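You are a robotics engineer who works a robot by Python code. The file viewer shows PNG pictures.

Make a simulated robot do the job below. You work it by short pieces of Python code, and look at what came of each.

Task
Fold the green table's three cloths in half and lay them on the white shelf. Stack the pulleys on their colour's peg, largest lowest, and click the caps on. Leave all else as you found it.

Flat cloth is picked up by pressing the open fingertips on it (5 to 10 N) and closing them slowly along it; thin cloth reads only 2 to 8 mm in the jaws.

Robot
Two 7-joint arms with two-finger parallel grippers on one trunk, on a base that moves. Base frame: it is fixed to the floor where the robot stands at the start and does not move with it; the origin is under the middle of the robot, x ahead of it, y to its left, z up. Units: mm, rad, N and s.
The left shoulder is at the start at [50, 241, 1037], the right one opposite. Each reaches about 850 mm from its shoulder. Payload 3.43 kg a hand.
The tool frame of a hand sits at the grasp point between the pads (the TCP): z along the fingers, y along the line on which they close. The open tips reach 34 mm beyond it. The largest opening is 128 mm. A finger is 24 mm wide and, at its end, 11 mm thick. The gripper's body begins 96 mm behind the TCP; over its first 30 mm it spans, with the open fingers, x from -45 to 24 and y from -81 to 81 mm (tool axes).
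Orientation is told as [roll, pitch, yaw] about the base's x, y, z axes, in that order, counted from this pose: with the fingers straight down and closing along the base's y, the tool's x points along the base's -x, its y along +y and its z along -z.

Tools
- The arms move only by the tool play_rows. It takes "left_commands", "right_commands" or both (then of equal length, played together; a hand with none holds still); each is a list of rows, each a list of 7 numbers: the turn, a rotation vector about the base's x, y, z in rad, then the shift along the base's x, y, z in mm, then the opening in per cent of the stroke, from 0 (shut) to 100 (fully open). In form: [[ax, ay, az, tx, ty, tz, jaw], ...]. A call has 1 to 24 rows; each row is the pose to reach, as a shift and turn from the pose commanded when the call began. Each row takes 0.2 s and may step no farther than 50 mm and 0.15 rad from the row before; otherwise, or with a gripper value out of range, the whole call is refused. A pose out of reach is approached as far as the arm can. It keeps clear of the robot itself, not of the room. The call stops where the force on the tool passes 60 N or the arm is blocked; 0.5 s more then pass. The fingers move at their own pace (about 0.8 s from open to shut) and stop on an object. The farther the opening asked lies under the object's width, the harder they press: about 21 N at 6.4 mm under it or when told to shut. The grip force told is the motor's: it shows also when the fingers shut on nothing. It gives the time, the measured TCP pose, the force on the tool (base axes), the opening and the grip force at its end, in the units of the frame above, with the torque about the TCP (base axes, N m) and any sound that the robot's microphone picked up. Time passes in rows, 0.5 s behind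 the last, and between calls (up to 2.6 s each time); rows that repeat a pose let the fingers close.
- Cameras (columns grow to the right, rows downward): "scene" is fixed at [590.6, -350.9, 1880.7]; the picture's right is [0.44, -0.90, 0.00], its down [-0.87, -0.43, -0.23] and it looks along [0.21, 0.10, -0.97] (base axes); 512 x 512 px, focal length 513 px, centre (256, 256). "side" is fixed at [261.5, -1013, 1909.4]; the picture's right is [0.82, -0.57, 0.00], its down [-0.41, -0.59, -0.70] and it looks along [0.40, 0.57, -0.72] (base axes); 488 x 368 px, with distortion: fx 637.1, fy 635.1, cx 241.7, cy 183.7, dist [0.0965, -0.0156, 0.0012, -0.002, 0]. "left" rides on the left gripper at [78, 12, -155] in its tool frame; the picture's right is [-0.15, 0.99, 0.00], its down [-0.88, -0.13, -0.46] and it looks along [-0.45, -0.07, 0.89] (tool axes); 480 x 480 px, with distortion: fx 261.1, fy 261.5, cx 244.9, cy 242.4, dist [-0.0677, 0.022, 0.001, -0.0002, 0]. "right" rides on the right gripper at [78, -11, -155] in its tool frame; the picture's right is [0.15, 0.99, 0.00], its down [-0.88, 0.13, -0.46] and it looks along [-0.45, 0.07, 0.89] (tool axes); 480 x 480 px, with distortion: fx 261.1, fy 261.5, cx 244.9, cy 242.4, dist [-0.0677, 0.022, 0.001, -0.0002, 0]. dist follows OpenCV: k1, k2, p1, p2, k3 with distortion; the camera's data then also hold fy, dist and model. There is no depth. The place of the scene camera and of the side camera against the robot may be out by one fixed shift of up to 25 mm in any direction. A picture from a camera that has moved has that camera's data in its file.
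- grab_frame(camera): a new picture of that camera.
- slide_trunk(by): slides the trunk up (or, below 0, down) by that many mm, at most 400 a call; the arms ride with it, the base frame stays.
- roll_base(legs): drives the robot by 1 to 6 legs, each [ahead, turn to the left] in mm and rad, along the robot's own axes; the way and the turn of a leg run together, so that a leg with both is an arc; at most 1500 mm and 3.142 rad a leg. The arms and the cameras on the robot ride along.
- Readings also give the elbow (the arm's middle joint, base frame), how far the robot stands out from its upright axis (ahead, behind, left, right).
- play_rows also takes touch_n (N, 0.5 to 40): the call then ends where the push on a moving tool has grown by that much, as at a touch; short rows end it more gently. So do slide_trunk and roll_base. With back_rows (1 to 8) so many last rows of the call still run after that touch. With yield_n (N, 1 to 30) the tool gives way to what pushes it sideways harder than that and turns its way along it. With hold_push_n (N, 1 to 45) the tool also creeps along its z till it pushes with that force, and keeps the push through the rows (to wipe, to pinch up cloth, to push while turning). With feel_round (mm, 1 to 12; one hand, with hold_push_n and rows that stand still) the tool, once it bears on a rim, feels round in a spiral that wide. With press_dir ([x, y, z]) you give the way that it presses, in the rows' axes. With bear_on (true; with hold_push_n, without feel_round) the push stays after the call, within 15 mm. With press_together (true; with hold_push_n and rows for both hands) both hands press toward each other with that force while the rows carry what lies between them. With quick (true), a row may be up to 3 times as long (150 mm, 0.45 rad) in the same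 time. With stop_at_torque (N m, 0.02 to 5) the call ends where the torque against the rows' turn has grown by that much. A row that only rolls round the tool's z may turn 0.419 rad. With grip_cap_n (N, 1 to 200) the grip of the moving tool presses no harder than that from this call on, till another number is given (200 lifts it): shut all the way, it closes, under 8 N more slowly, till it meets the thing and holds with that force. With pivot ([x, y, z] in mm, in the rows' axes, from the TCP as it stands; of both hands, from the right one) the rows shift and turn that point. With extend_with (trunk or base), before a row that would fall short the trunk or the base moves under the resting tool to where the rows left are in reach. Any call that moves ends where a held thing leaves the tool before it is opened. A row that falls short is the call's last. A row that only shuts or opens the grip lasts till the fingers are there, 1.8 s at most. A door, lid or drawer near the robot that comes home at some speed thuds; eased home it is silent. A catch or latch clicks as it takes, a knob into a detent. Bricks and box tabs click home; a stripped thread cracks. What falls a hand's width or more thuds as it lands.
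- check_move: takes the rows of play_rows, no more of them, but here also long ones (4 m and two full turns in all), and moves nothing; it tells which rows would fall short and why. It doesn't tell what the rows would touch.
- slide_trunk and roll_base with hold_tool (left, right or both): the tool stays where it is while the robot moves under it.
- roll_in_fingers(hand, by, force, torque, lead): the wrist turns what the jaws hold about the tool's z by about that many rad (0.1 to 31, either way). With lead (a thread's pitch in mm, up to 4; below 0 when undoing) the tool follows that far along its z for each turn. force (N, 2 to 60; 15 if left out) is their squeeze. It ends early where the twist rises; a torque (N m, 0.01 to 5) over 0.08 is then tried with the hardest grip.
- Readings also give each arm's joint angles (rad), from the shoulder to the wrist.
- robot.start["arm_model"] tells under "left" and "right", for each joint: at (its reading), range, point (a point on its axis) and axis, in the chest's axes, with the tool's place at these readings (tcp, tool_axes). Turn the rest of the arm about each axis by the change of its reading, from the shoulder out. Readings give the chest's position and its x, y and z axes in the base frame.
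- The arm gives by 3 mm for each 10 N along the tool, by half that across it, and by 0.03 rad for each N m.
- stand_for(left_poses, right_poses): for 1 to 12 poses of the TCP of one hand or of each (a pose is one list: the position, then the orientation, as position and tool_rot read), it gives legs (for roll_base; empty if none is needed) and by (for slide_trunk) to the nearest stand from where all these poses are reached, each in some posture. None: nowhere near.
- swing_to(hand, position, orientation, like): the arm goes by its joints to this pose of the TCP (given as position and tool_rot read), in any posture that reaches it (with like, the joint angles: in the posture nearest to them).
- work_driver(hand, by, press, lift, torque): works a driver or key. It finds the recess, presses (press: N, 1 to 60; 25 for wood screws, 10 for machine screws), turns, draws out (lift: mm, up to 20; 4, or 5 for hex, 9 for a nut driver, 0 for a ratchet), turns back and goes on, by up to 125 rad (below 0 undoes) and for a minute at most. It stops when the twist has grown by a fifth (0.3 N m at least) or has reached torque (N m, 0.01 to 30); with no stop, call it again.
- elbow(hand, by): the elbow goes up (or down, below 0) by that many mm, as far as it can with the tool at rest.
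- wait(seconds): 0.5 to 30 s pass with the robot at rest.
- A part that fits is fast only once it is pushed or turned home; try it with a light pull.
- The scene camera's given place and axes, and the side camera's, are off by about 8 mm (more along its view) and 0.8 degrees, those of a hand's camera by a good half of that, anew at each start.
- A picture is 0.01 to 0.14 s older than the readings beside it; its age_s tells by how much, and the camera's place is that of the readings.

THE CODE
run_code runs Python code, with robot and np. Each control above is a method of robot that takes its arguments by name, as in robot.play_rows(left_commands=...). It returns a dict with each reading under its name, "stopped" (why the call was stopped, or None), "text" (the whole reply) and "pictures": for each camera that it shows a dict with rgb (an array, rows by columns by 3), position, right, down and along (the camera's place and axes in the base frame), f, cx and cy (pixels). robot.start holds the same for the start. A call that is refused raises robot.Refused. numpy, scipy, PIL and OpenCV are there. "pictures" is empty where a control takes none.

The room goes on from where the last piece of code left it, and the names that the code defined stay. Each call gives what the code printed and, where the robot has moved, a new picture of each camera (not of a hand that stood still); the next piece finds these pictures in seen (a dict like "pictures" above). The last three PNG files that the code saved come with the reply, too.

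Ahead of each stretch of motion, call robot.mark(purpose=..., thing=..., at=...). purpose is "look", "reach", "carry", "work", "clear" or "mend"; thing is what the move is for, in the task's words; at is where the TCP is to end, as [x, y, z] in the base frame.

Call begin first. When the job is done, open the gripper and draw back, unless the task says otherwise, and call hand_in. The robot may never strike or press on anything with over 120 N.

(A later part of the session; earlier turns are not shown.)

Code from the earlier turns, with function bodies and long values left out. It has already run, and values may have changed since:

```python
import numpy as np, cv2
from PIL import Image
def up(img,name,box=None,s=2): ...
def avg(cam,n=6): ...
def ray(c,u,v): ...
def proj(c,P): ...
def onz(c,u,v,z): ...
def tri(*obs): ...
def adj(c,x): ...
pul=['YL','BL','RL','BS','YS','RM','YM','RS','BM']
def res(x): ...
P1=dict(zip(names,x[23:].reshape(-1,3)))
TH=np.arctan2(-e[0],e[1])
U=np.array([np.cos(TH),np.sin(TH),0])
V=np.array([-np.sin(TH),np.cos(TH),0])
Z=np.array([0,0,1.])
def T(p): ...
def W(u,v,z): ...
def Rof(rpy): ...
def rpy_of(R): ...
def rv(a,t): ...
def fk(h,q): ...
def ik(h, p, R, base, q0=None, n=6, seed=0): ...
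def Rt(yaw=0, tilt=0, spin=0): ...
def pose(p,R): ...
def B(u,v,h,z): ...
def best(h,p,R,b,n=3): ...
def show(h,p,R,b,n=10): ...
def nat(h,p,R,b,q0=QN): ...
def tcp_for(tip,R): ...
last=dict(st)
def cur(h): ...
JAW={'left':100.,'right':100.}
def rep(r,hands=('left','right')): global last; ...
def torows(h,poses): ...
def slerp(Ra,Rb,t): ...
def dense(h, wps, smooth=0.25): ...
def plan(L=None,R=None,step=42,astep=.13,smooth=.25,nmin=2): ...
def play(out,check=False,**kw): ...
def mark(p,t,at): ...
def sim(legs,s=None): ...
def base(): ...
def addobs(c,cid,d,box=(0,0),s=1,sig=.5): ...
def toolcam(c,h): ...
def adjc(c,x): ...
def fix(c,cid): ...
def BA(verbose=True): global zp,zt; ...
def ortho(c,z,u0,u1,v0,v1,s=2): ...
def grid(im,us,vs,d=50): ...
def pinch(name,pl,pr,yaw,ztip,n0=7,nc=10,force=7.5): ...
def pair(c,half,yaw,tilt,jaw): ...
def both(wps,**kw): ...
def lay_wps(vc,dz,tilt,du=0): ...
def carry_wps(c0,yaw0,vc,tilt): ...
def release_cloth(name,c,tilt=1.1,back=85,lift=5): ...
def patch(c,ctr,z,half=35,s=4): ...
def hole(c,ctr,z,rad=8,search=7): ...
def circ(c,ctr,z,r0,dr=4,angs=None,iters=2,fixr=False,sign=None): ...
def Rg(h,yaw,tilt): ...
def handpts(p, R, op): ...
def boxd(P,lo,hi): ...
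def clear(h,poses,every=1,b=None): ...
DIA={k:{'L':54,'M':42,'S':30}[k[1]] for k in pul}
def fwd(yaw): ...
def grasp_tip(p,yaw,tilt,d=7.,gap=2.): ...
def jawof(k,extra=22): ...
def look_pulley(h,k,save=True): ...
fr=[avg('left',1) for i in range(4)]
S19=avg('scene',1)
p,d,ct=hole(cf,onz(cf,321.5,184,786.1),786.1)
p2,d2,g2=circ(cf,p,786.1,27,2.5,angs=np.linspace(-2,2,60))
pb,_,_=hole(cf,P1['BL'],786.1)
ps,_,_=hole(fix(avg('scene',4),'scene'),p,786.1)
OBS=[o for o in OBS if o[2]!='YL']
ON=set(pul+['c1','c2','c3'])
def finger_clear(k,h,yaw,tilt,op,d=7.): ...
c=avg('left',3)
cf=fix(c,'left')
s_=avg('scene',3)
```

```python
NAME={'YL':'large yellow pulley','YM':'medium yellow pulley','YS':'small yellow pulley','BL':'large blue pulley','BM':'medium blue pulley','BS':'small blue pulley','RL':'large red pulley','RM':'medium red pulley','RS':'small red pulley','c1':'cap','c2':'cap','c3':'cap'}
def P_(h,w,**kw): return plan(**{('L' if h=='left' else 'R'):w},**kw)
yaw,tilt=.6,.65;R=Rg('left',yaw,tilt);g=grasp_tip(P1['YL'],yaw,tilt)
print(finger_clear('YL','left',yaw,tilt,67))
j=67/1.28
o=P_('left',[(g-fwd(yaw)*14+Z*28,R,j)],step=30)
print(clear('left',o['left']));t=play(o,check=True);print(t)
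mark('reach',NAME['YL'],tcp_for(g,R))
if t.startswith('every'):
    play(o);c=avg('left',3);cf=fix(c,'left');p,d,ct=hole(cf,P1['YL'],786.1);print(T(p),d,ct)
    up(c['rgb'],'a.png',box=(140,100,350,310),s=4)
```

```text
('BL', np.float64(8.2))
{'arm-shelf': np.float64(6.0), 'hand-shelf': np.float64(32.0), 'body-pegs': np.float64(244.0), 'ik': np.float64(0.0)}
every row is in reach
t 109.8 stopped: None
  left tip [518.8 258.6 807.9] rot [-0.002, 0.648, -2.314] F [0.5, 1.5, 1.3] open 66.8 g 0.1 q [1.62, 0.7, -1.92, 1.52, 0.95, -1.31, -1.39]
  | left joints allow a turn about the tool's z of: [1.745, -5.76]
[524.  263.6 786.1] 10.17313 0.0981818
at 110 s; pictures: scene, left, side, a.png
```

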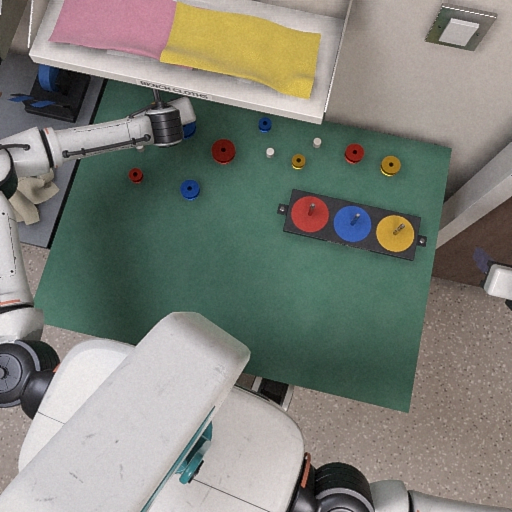

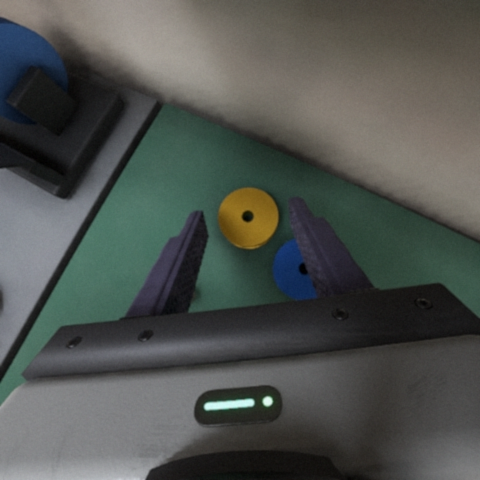

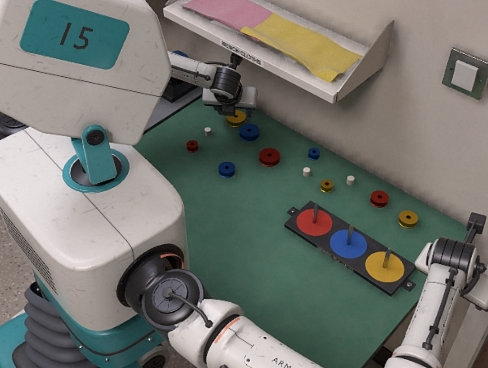

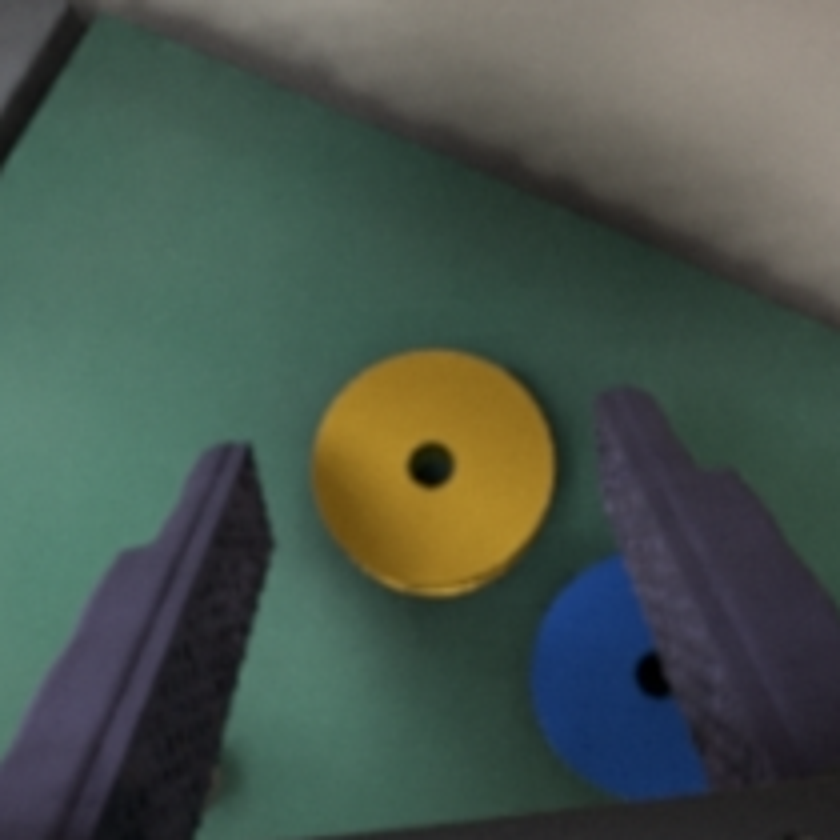

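```python
c=avg('left',2);cf=fix(c,'left');p,d,ct=hole(cf,P1['YL'],786.1);print(T(p),d,ct)
P1['YL']=p
def grasp(h,k,yaw,tilt,d=7.,gap=2.):
    R=Rg(h,yaw,tilt);g=grasp_tip(P1[k],yaw,tilt,d,gap);j=JAW[h]
    mark('reach',NAME[k],tcp_for(g,R))
    o=P_(h,[(g,R,j)],step=14,nmin=3)
    o[h]+=[(o[h][-1][0],R,0)]*3
    return play(o)
HOLD={}
def in_hand(h,k,ztop=786.1,save='a.png'):
    # hole centre of the held part in the tool frame, while it still stands on the table
    c=avg(h,4);cf=fix(c,h);p,d,ct=hole(cf,P1[k],ztop)
    p2,d2,g2=circ(cf,p,ztop,5,2,sign=[1,1,1])
    tp,R=cur(h);HOLD[h]=dict(k=k,top=R.T@(p-tp),R=R.copy(),up=R.T@Z)
    print(k,'hole',T(p),round(float(d),1),'edge fit',T(p2),round(d2,1),g2,'in tool',HOLD[h]['top'])
    if save: up(c['rgb'],save,box=(170,130,320,280),s=5)
grasp('left','YL',.6,.65)
in_hand('left','YL')
```

```text
[524.  263.6 786.1] 10.192537 0.098684214
t 112.1 stopped: None
  left tip [530.2 267.9 778.7] rot [0.002, 0.656, -2.316] F [1.1, -0.6, 1.5] open 53.1 g 21.1 q [1.56, 0.68, -1.93, 1.44, 0.91, -1.23, -1.39]
  | left joints allow a turn about the tool's z of: [1.745, -5.76]
YL hole [523.7 264.  786.1] 10.2 edge fit [523.7 264.  786.1] 10.4 1.0 in tool [-1.5 -0.5 23.5]
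at 112 s; pictures: scene, left, side, a.png
```

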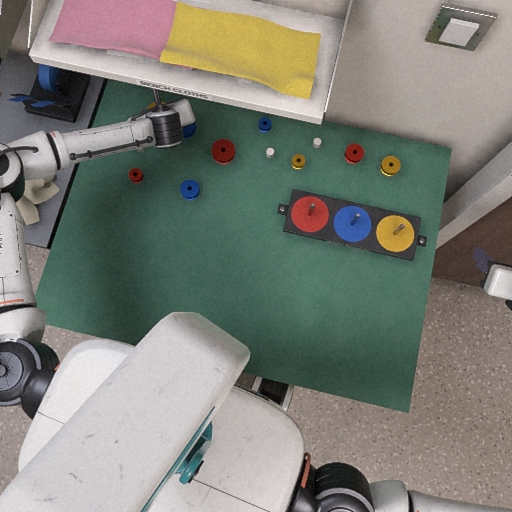

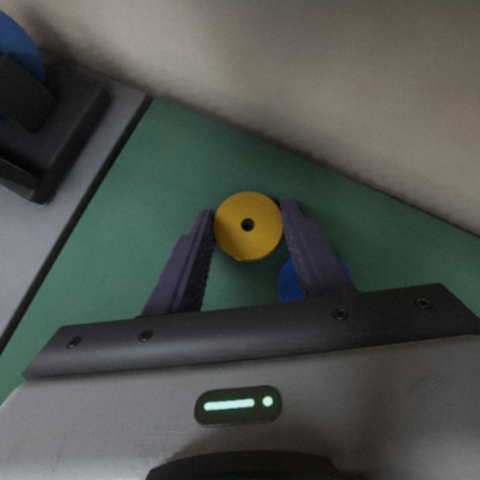

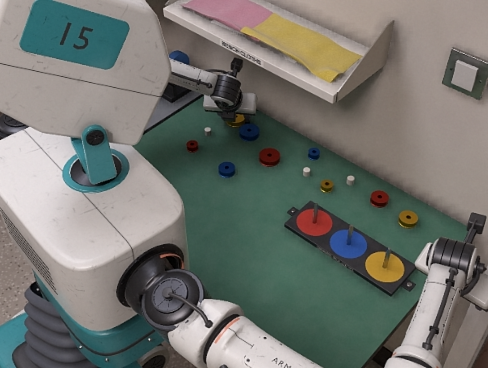

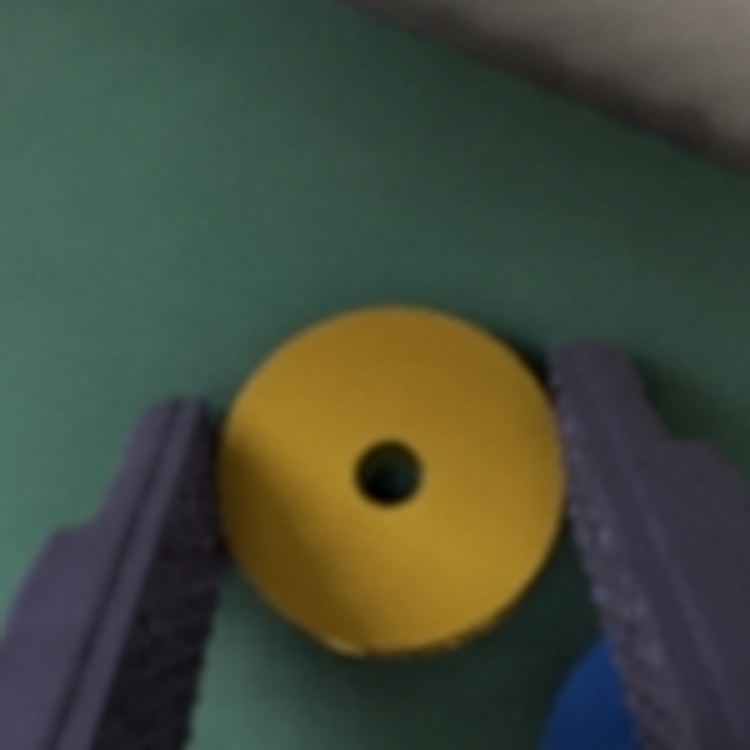

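```python
PEG={k:P1['peg'+k].copy() for k in 'RBY'};ZPEG=844.5;ZPLATE=782.6
def heldR(h,yaw):
    R=HOLD[h]['R'];z=R[:,2];y0=np.arctan2(z[1],z[0])-TH
    return rv(Z,yaw-y0)@R
def held_tip(h,top,yaw):
    R=heldR(h,yaw);return np.array(top)-R@HOLD[h]['top']+34*R[:,2],R
def carry(h,k,peg,vias,yaw,hgt=16.,hover=7.,step=42):
    # vias: (u,v,z of the part's top, yaw)
    w=[(*held_tip(h,W(*v[:3]),v[3]),0) for v in vias]
    top=np.r_[PEG[peg][:2],ZPEG+hover+hgt];w.append((*held_tip(h,top,yaw),0))
    o=P_(h,w,step=step);cl=clear(h,o[h]);t=play(o,check=True);print(len(o[h]),cl,t)
    if t.startswith('every') and cl['arm-shelf']>0 and cl['hand-shelf']>10:
        mark('carry',NAME[k],o[h][-1][0]);play(o);return True
    return False
def align(h,peg,save='a.png',zdisc=None):
    c=avg(h,4);cf=fix(c,h);tp,R=cur(h);pred=tp+R@HOLD[h]['top']
    p,d,ct=hole(cf,pred,pred[2]);p2,d2,g2=circ(cf,pred,pred[2],5,2,sign=[1,1,1])
    print('hole pred',T(pred),'seen',T(p),'edge',T(p2),round(d2,1),g2)
    out={}
    for k in 'RBY':
        try:
            q,dd,gg=circ(cf,PEG[k],ZPLATE,41.5,3,fixr=True);out[k]=(q,gg);print(' disc',k,T(q),gg,'off',(T(q)-T(PEG[k]))[:2])
        except Exception as e: pass
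    if save:
        im=np.array(Image.fromarray(c['rgb']).crop((130,100,370,310)).resize((960,840),Image.BICUBIC))
        for P,col in((PEG[peg],(255,0,255)),(pred,(0,255,255))):
            q=(proj(cf,P)+.5-(130,100))*4;cv2.drawMarker(im,(int(q[0]),int(q[1])),col,cv2.MARKER_CROSS,10,1)
        Image.fromarray(im).save(save)
    return p2,out,c
if carry('left','YL','Y',[(520,262,810,.6),(440,230,818,.45),(365,110,868,0),(335,-150,888,-.6),(358,-305,884,-.9)],-.9):
    hp_,dsc,c_=align('left','Y')
```

```text
18 {'arm-shelf': np.float64(11.0), 'hand-shelf': np.float64(30.0), 'body-pegs': np.float64(85.0), 'ik': np.float64(0.0)} every row is in reach
t 116.1 stopped: None
  left tip [ 365.9 -323.1  860.4] rot [-0.003, 0.655, 2.47] F [1.6, 1.2, 2.2] open 53.1 g 21.6 q [1.58, -0.26, -1.72, 1.03, 1.24, -0.91, -2.44]
  | left joints allow a turn about the tool's z of: [0.524, -3.84]
hole pred [ 361.6 -316.9  867.9] seen [ 359.8 -316.2  867.9] edge [ 361.2 -317.3  867.9] 10.7 0.77
 disc R [ 363.7 -126.1  782.6] 0.28 off [ 0.4 -0.1]
 disc B [ 363.2 -221.1  782.6] 0.37 off [ 0.2 -0.4]
 disc Y [ 363.  -316.9  782.6] 0.57 off [ 0.6 -0.6]
at 116 s; pictures: scene, left, side, a.png
```

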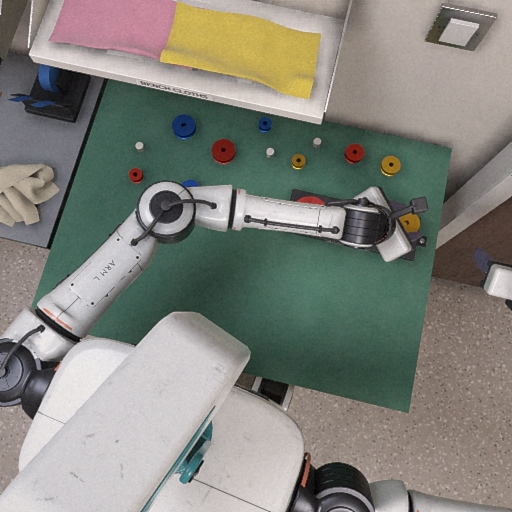

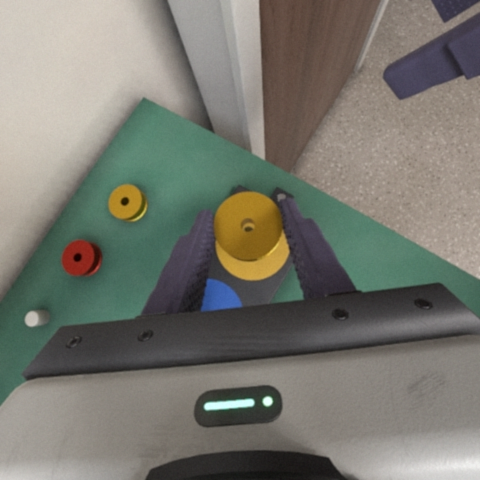

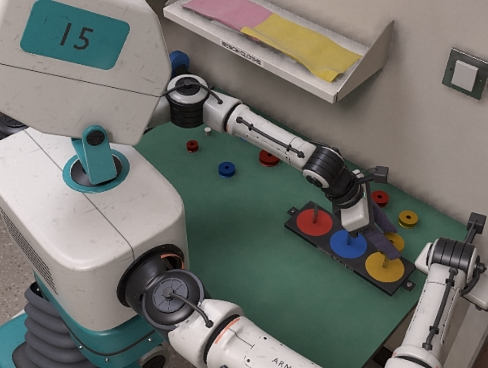

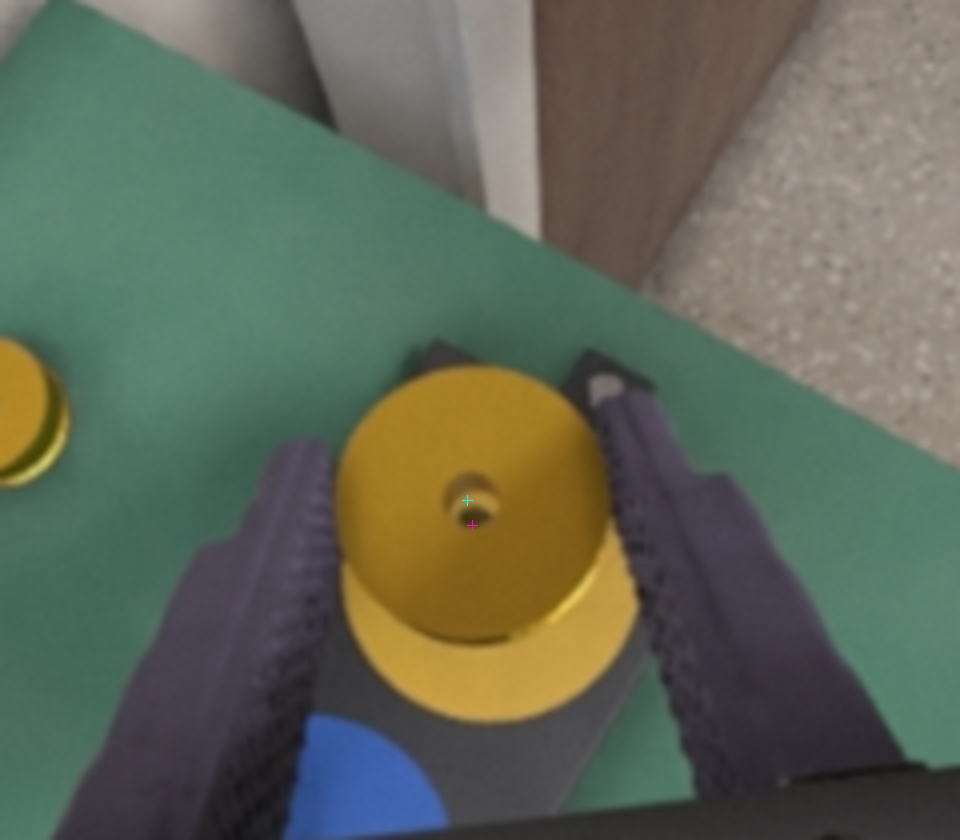

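```python
def lower(h,k,dxy,zseat_top,touch=8.,over=1.0):
    tp,R=cur(h);top=tp+R@HOLD[h]['top'];dz=top[2]-zseat_top+over;d=np.r_[np.array(dxy)[:2],0]
    zs=[2.5,5.]+list(np.linspace(5,dz,int(np.ceil((dz-5)/5))+1)[1:])
    mark('carry',NAME[k],tp+d-Z*dz)
    o={h:[(tp+d*min(1,(i+1)*.7)-Z*z,R,0) for i,z in enumerate(zs)]}
    r=play(o,touch_n=touch);tp,R=cur(h);print('top now',T(tp+R@HOLD[h]['top']));return r
lower('left','YL',1.6*U+.3*V,ZPLATE+15.8)
```

```text
t 119.6 stopped: None
  left tip [ 367.8 -322.1  790.9] rot [-0.002, 0.656, 2.471] F [2.9, -0.7, 4.7] open 53.1 g 21.3 q [1.46, -0.29, -1.82, 0.96, 1.17, -0.79, -2.41]
  | left joints allow a turn about the tool's z of: [0.524, -2.793]
top now [ 363.4 -315.9  798.3]
at 120 s; pictures: scene, left, side
```

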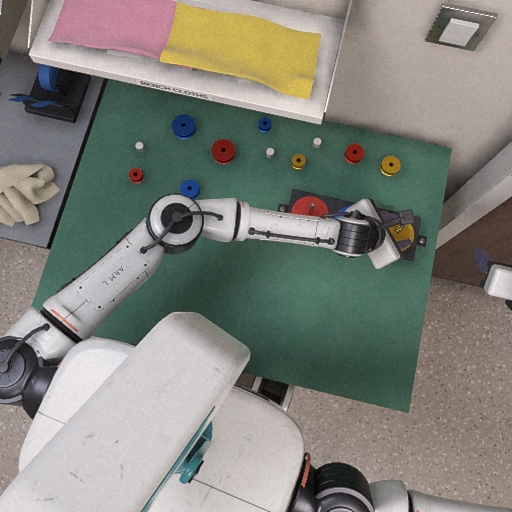

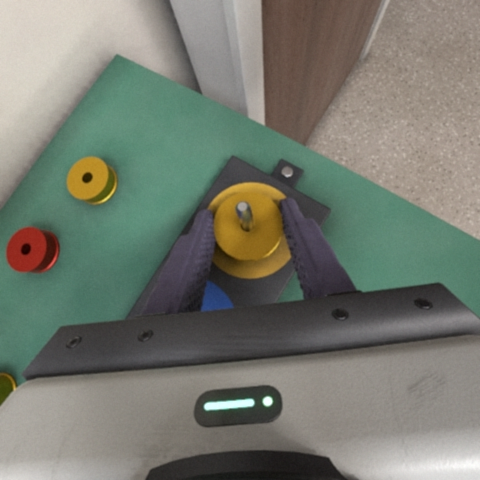

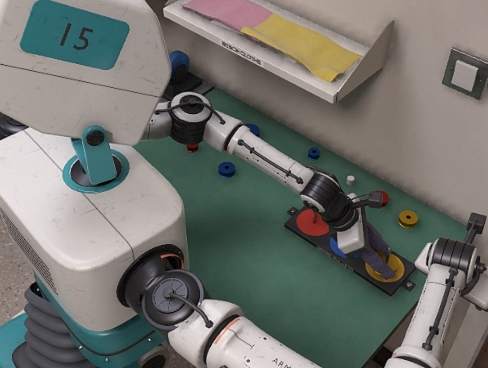

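```python
def release_rows(h,k,extra=15):
    tp,R=cur(h);j=(DIA[k]+extra)/1.28
    return [(tp,R,j)]*3,j
def next_pick(h,kprev,k,yaw,tilt,vias,extra=20,zup=870,step=44,other=None):
    # let go of kprev (if any), rise, pass the vias (u,v,z,yaw,tilt) and stop just before k
    R=Rg(h,yaw,tilt);g=grasp_tip(P1[k],yaw,tilt);j=jawof(k,extra);w=[];rows=[]
    tp,Rc=cur(h)
    if kprev:
        rows,j0=release_rows(h,kprev);tip=tp+34*Rc[:,2];keep=JAW[h];JAW[h]=j0
        w.append((np.r_[tip[:2],max(zup,tip[2]+15)],Rc,j0))
    w+=[(W(*v[:3]),Rg(h,v[3],v[4]),j) for v in vias]+[(g-fwd(yaw)*14+Z*28,R,j)]
    o=P_(h,w,step=step,smooth=.2)
    if kprev: JAW[h]=keep
    cl=clear(h,o[h]);t=play(o,check=True);print(len(o[h]),cl,t,finger_clear(k,h,yaw,tilt,j*1.28))
    if not(t.startswith('every') and cl['arm-shelf']>0 and cl['hand-shelf']>10 and cl['body-pegs']>5): return False
    if kprev:
        mark('clear',NAME[kprev],tp+Z*60);play({h:rows})
    mark('reach',NAME[k],tcp_for(g,R));play(o)
    return True
def locate(h,k,save='a.png'):
    c=avg(h,3);cf=fix(c,h);p,d,ct=hole(cf,P1[k],786.1);print(k,'seen',T(p),'was',T(P1[k]),round(float(d),1),round(float(ct),2))
    ok=ct<.6 and 8<d<12 and np.linalg.norm(p-P1[k])<4
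    if ok: P1[k]=p
    if save: up(c['rgb'],save,box=(140,100,350,310),s=4)
    return ok
ON.discard('YL')
if next_pick('left','YL','BL',-.1,.65,[(345,-150,880,-.6,.65),(390,110,850,-.2,.65)]):
    if locate('left','BL'):
        grasp('left','BL',-.1,.65);in_hand('left','BL')
```

```text
16 {'arm-shelf': np.float64(41.0), 'hand-shelf': np.float64(20.0), 'body-pegs': np.float64(42.0), 'ik': np.float64(0.0)} every row is in reach ('RL', np.float64(24.3))
t 120.8 stopped: None
  left tip [ 367.8 -322.   789.8] rot [-0.002, 0.656, 2.471] F [2.2, -0.7, 3.8] open 69.1 g 0.0 q [1.46, -0.29, -1.82, 0.96, 1.17, -0.79, -2.41]
  | left joints allow a turn about the tool's z of: [0.524, -2.793]
t 124.4 stopped: None
  left tip [499.8 199.6 806.4] rot [0.002, 0.648, -3.012] F [0.4, 0.1, 2.6] open 72.2 g 0.0 q [1.66, 0.91, -1.99, 1.76, 0.92, -0.89, -1.92]
  | left joints allow a turn about the tool's z of: [1.396, -6.283]
BL seen [505.6 198.2 786.1] was [505.6 199.1 785.9] 10.5 0.26
t 126.9 stopped: None
  left tip [512.  197.5 780.2] rot [0.002, 0.649, -3.012] F [1.4, -0.2, 2.8] open 51.8 g 21.1 q [1.6, 0.86, -1.99, 1.68, 0.88, -0.84, -1.91]
  | left joints allow a turn about the tool's z of: [1.396, -6.283]
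BL hole [505.5 198.1 786.1] 10.5 edge fit [505.7 198.  786.1] 10.6 1.0 in tool [-1.6  0.  25.4]
at 127 s; pictures: scene, left, side, a.png
```

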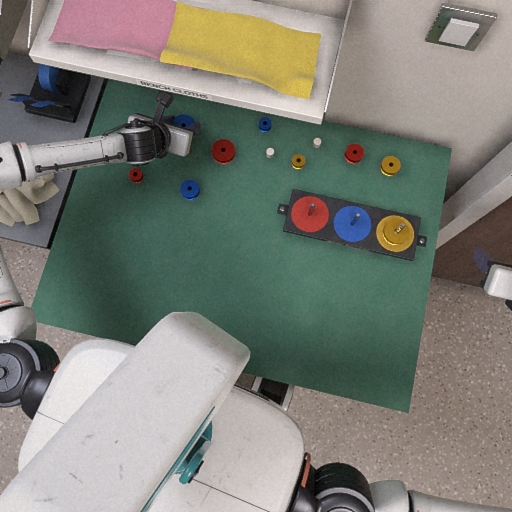

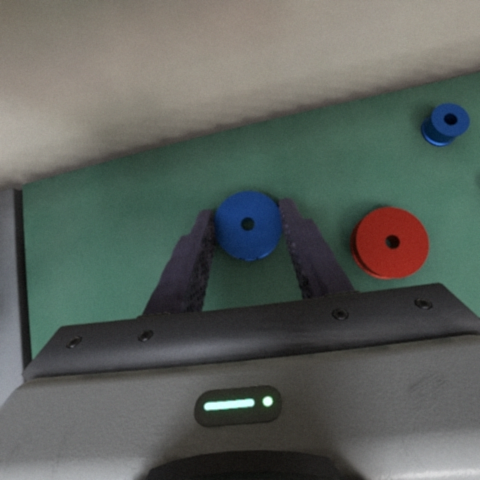

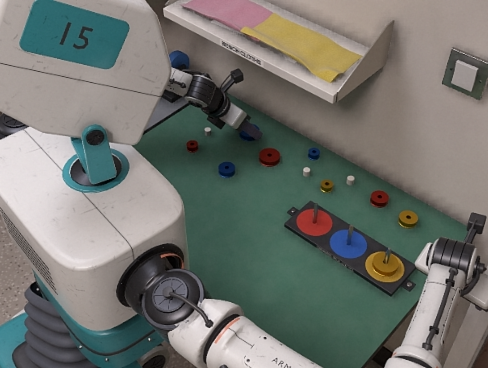

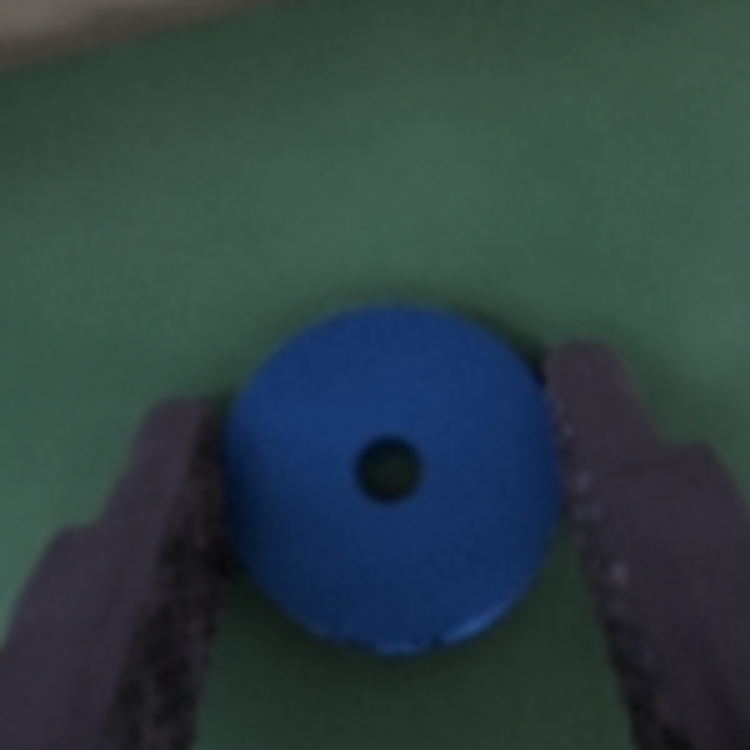

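```python
if carry('left','BL','B',[(495,196,812,-.1),(410,130,835,-.25),(345,-50,886,-.55),(358,-205,884,-.7)],-.7):
    hp_,dsc,c_=align('left','B')
```

```text
13 {'arm-shelf': np.float64(41.0), 'hand-shelf': np.float64(27.0), 'body-pegs': np.float64(93.0), 'ik': np.float64(0.0)} every row is in reach
t 130.0 stopped: None
  left tip [ 367.8 -224.9  861.9] rot [-0.003, 0.651, 2.667] F [-1.2, -0.9, 1.0] open 51.8 g 20.8 q [1.67, -0.0, -1.79, 1.47, 1.09, -1.01, -2.01]
  | left joints allow a turn about the tool's z of: [1.047, -4.887]
hole pred [ 362.8 -220.7  867.7] seen [ 361.2 -219.1  867.7] edge [ 363.  -220.8  867.7] 10.8 0.63
 disc R [ 363.8 -126.4  782.6] 0.43 off [ 0.5 -0.3]
 disc B [ 363.7 -222.   782.6] 0.59 off [ 0.8 -1.3]
 disc Y [ 363.1 -316.9  782.6] 0.91 off [ 0.8 -0.7]
at 130 s; pictures: scene, left, side, a.png
```

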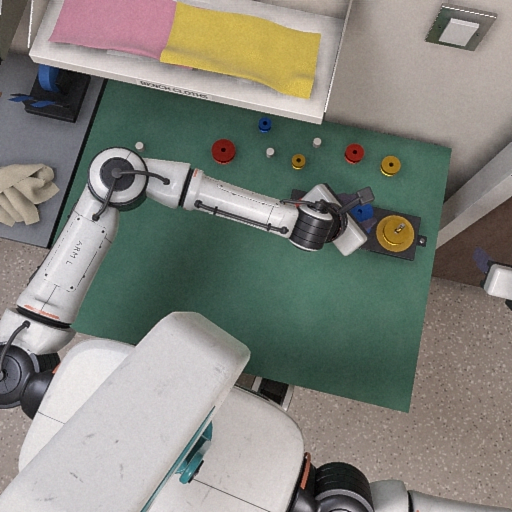

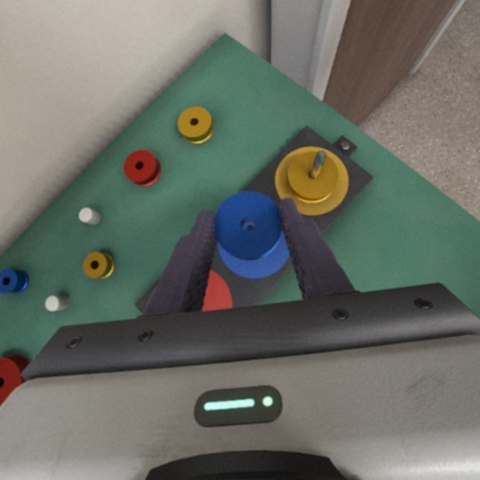

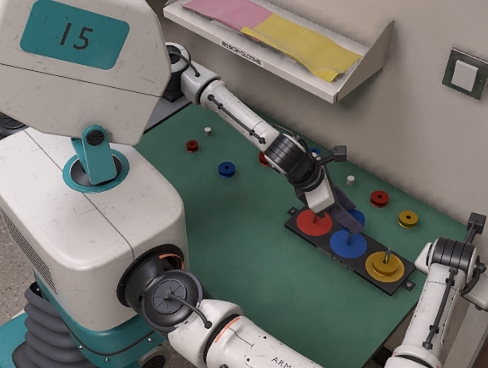

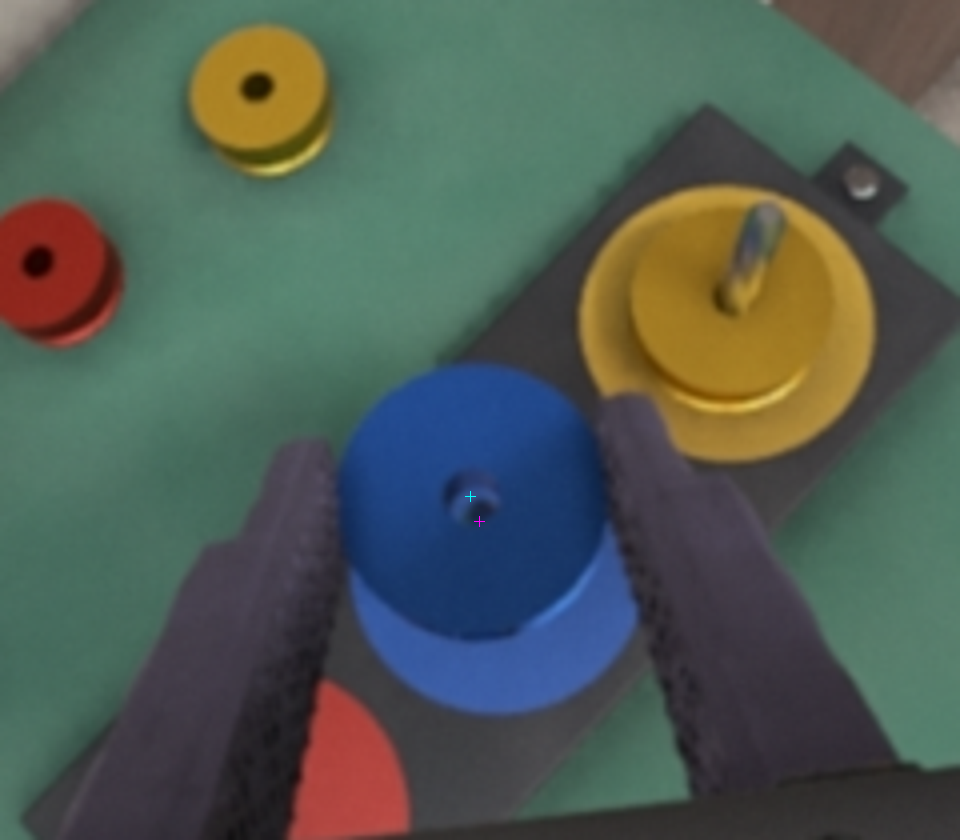

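```python
PEG={'Y':W(363.1,-316.7,ZPEG),'B':W(363.5,-221.4,ZPEG),'R':W(363.7,-126.3,ZPEG)}
def seated(h,ztop,tol=2.):
    tp,R=cur(h);return abs((tp+R@HOLD[h]['top'])[2]-ztop)<tol
lower('left','BL',.6*U-.8*V,798.4)
if seated('left',798.4):
    ON.discard('BL')
    if next_pick('left','BL','RL',-.3,.6,[(355,-90,880,-.55,.63),(400,60,845,-.35,.6)]):
        if locate('left','RL'):
            grasp('left','RL',-.3,.6);in_hand('left','RL')
```

```text
t 133.5 stopped: None
  left tip [ 369.  -225.8  792.4] rot [-0.002, 0.653, 2.669] F [1.1, 0.1, 5.3] open 51.8 g 20.9 q [1.55, -0.03, -1.89, 1.41, 0.96, -0.92, -1.94]
  | left joints allow a turn about the tool's z of: [1.222, -4.712]
top now [ 364.  -221.6  798.3]
11 {'arm-shelf': np.float64(56.0), 'hand-shelf': np.float64(24.0), 'body-pegs': np.float64(53.0), 'ik': np.float64(0.0)} every row is in reach ('c2', np.float64(47.4))
t 134.7 stopped: None
  left tip [ 368.7 -225.5  790.7] rot [-0.002, 0.653, 2.669] F [1.6, 0.2, 4.0] open 68.8 g 0.1 q [1.55, -0.03, -1.89, 1.41, 0.96, -0.92, -1.94]
  | left joints allow a turn about the tool's z of: [1.222, -4.712]
t 137.4 stopped: None
  left tip [460.   98.1 806.7] rot [0.002, 0.59, 3.067] F [0.5, -0.5, -0.3] open 73.8 g 0.1 q [1.66, 0.75, -1.96, 1.81, 0.99, -0.93, -1.97]
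  | left joints allow a turn about the tool's z of: [1.396, -6.283]
RL seen [467.   95.1 786.1] was [466.6  95.8 786.1] 10.4 0.19
t 139.6 stopped: None
  left tip [473.5  92.9 778.9] rot [0.0, 0.609, 3.074] F [0.1, -0.5, 1.9] open 52.0 g 21.1 q [1.59, 0.7, -1.96, 1.73, 0.91, -0.88, -1.93]
  | left joints allow a turn about the tool's z of: [1.396, -6.283]
RL hole [466.7  95.  786.1] 10.5 edge fit [466.9  95.  786.1] 10.5 1.0 in tool [-1.7 -0.1 24. ]
at 140 s; pictures: scene, left, side, a.png
```

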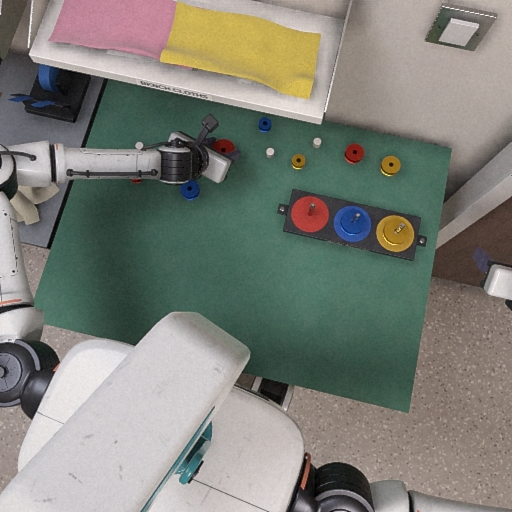

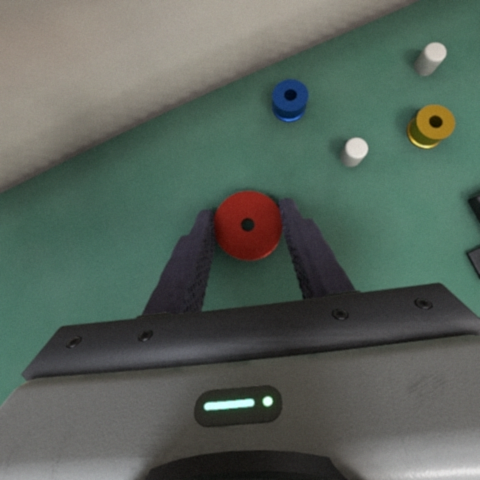

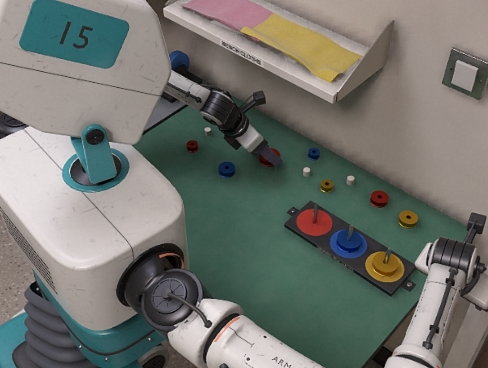

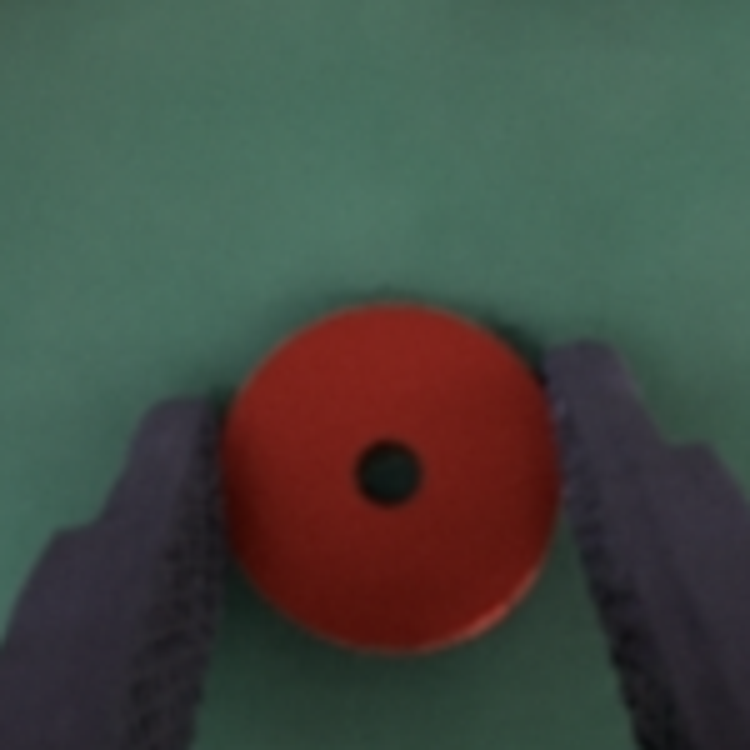

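```python
def auto_lower(h,k,peg,ztop):
    ph,dsc,c=align(h,peg);tp,R=cur(h);pred=tp+R@HOLD[h]['top']
    if np.linalg.norm(ph-pred)>1.6: print('part has shifted?');return False
    offs=[(q-PEG[kk],g*(2 if kk==peg else 1)) for kk,(q,g) in dsc.items() if g>.45 and np.linalg.norm((q-PEG[kk])[:2])<2.5]
    if not offs: print('no disc');return False
    off=sum(o*g for o,g in offs)/sum(g for o,g in offs);d=PEG[peg]+off-pred;print('correction',d@U,d@V)
    if np.linalg.norm(d[:2])>3.5: return False
    lower(h,k,d,ztop);return seated(h,ztop)
if carry('left','RL','R',[(455,92,815,-.3),(385,10,872,-.42),(362,-105,884,-.5)],-.5):
    ok=auto_lower('left','RL','R',798.4);print(ok)
```

```text
8 {'arm-shelf': np.float64(57.0), 'hand-shelf': np.float64(15.0), 'body-pegs': np.float64(125.0), 'ik': np.float64(0.0)} every row is in reach
t 141.7 stopped: None
  left tip [ 369.7 -130.3  861. ] rot [0.003, 0.606, 2.864] F [1.7, 0.9, 1.7] open 52.0 g 20.8 q [1.73, 0.2, -1.83, 1.73, 1.08, -1.12, -1.79]
  | left joints allow a turn about the tool's z of: [1.396, -5.76]
hole pred [ 363.5 -126.8  868.2] seen [ 362.3 -126.6  868.2] edge [ 363.8 -127.   868.2] 10.6 0.63
 disc R [ 364.2 -126.9  782.6] 0.54 off [ 0.5 -0.6]
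 disc B [ 363.7 -221.8  782.6] 0.82 off [ 0.2 -0.4]
 disc Y [ 363.3 -317.1  782.6] 0.97 off [ 0.2 -0.4]
correction 0.48423387428461423 -0.02261176267621462
t 145.2 stopped: None
  left tip [ 370.7 -130.   791. ] rot [0.002, 0.609, 2.864] F [1.0, 0.6, 4.1] open 52.0 g 20.8 q [1.6, 0.18, -1.91, 1.68, 0.92, -1.05, -1.72]
  | left joints allow a turn about the tool's z of: [1.745, -5.585]
top now [ 364.5 -126.5  798.2]
True
at 145 s; pictures: scene, left, side, a.png
```

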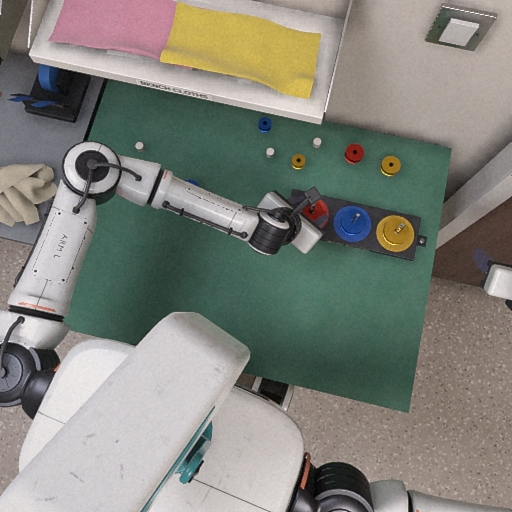

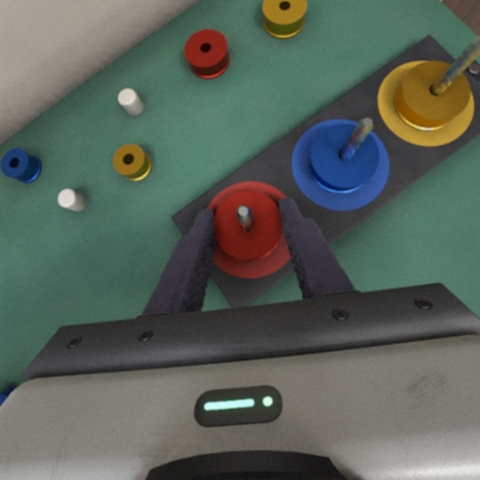

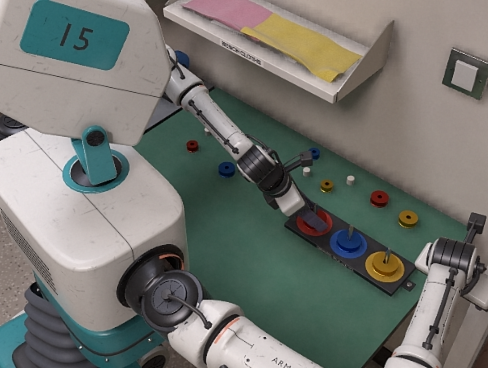

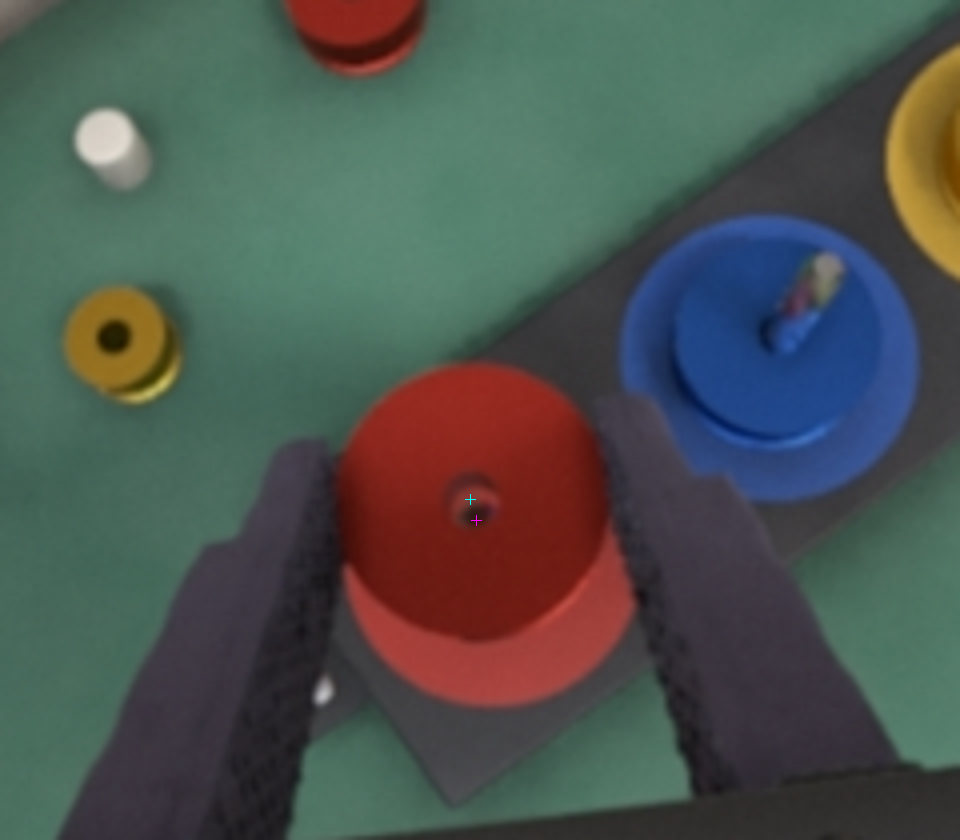

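```python
ON.discard('RL');ok=False
PEG={'Y':W(363.2,-316.8,ZPEG),'B':W(363.6,-221.6,ZPEG),'R':W(364,-126.6,ZPEG)}
if next_pick('left','RL','BM',-.45,.6,[(352,-30,872,-.5,.6)]):
    if locate('left','BM'):
        grasp('left','BM',-.45,.6);in_hand('left','BM',save='b.png')
        if 38<last['left_opening']<44 and carry('left','BM','B',[(358,140,820,-.45),(345,-40,886,-.58),(358,-205,884,-.7)],-.7):
            ok=auto_lower('left','BM','B',814.3)
print(ok)
```

```text
10 {'arm-shelf': np.float64(103.0), 'hand-shelf': np.float64(48.0), 'body-pegs': np.float64(87.0), 'ik': np.float64(0.0)} every row is in reach ('RS', np.float64(57.4))
t 146.4 stopped: None
  left tip [ 370.6 -130.1  789.9] rot [0.002, 0.607, 2.864] F [1.3, 0.5, 2.9] open 69.1 g 0.0 q [1.59, 0.17, -1.91, 1.68, 0.92, -1.05, -1.72]
  | left joints allow a turn about the tool's z of: [1.745, -5.585]
t 148.8 stopped: None
  left tip [352.7 149.3 806.8] rot [-0.003, 0.6, 2.913] F [1.3, -3.1, 1.6] open 61.0 g 0.1 q [1.73, 1.11, -2.07, 2.25, 0.83, -0.91, -2.02]
  | left joints allow a turn about the tool's z of: [1.222, -5.236]
BM seen [360.1 145.5 786.1] was [359.8 146.4 786.2] 10.5 0.26
t 151.3 stopped: None
  left tip [366.9 142.4 778.8] rot [-0.003, 0.6, 2.924] F [0.9, -0.9, 2.5] open 41.0 g 20.8 q [1.65, 1.04, -2.07, 2.16, 0.76, -0.87, -1.96]
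  | left joints allow a turn about the tool's z of: [1.396, -6.283]
BM hole [360.1 145.9 786.1] 10.4 edge fit [360.2 145.9 786.1] 10.5 1.0 in tool [-2.2 -0.2 23.7]
11 {'arm-shelf': np.float64(94.0), 'hand-shelf': np.float64(48.0), 'body-pegs': np.float64(95.0), 'ik': np.float64(0.0)} every row is in reach
t 154.0 stopped: None
  left tip [ 369.  -226.7  860.3] rot [0.005, 0.604, 2.665] F [-0.9, -0.1, 1.8] open 41.0 g 21.0 q [1.69, -0.03, -1.8, 1.41, 1.2, -1.0, -2.08]
  | left joints allow a turn about the tool's z of: [0.873, -5.585]
hole pred [ 363.4 -221.5  867.5] seen [ 362.4 -221.7  867.5] edge [ 363.6 -221.9  867.5] 10.9 0.68
 disc R [ 364.  -126.3  782.6] 0.46 off [-0.   0.3]
 disc B [ 363.9 -221.9  782.6] 0.5 off [ 0.3 -0.3]
 disc Y [ 363.2 -316.9  782.6] 0.96 off [-0.  -0.1]
correction 0.290078969157853 -0.17378754600491075
t 156.7 stopped: None
  left tip [ 369.5 -226.5  806.7] rot [-0.002, 0.599, 2.662] F [1.4, -1.3, 4.4] open 41.0 g 20.8 q [1.59, -0.05, -1.86, 1.37, 1.1, -0.94, -2.04]
  | left joints allow a turn about the tool's z of: [1.047, -5.061]
top now [ 363.8 -221.4  814. ]
True
at 157 s; pictures: scene, left, side, b.png, a.png
```

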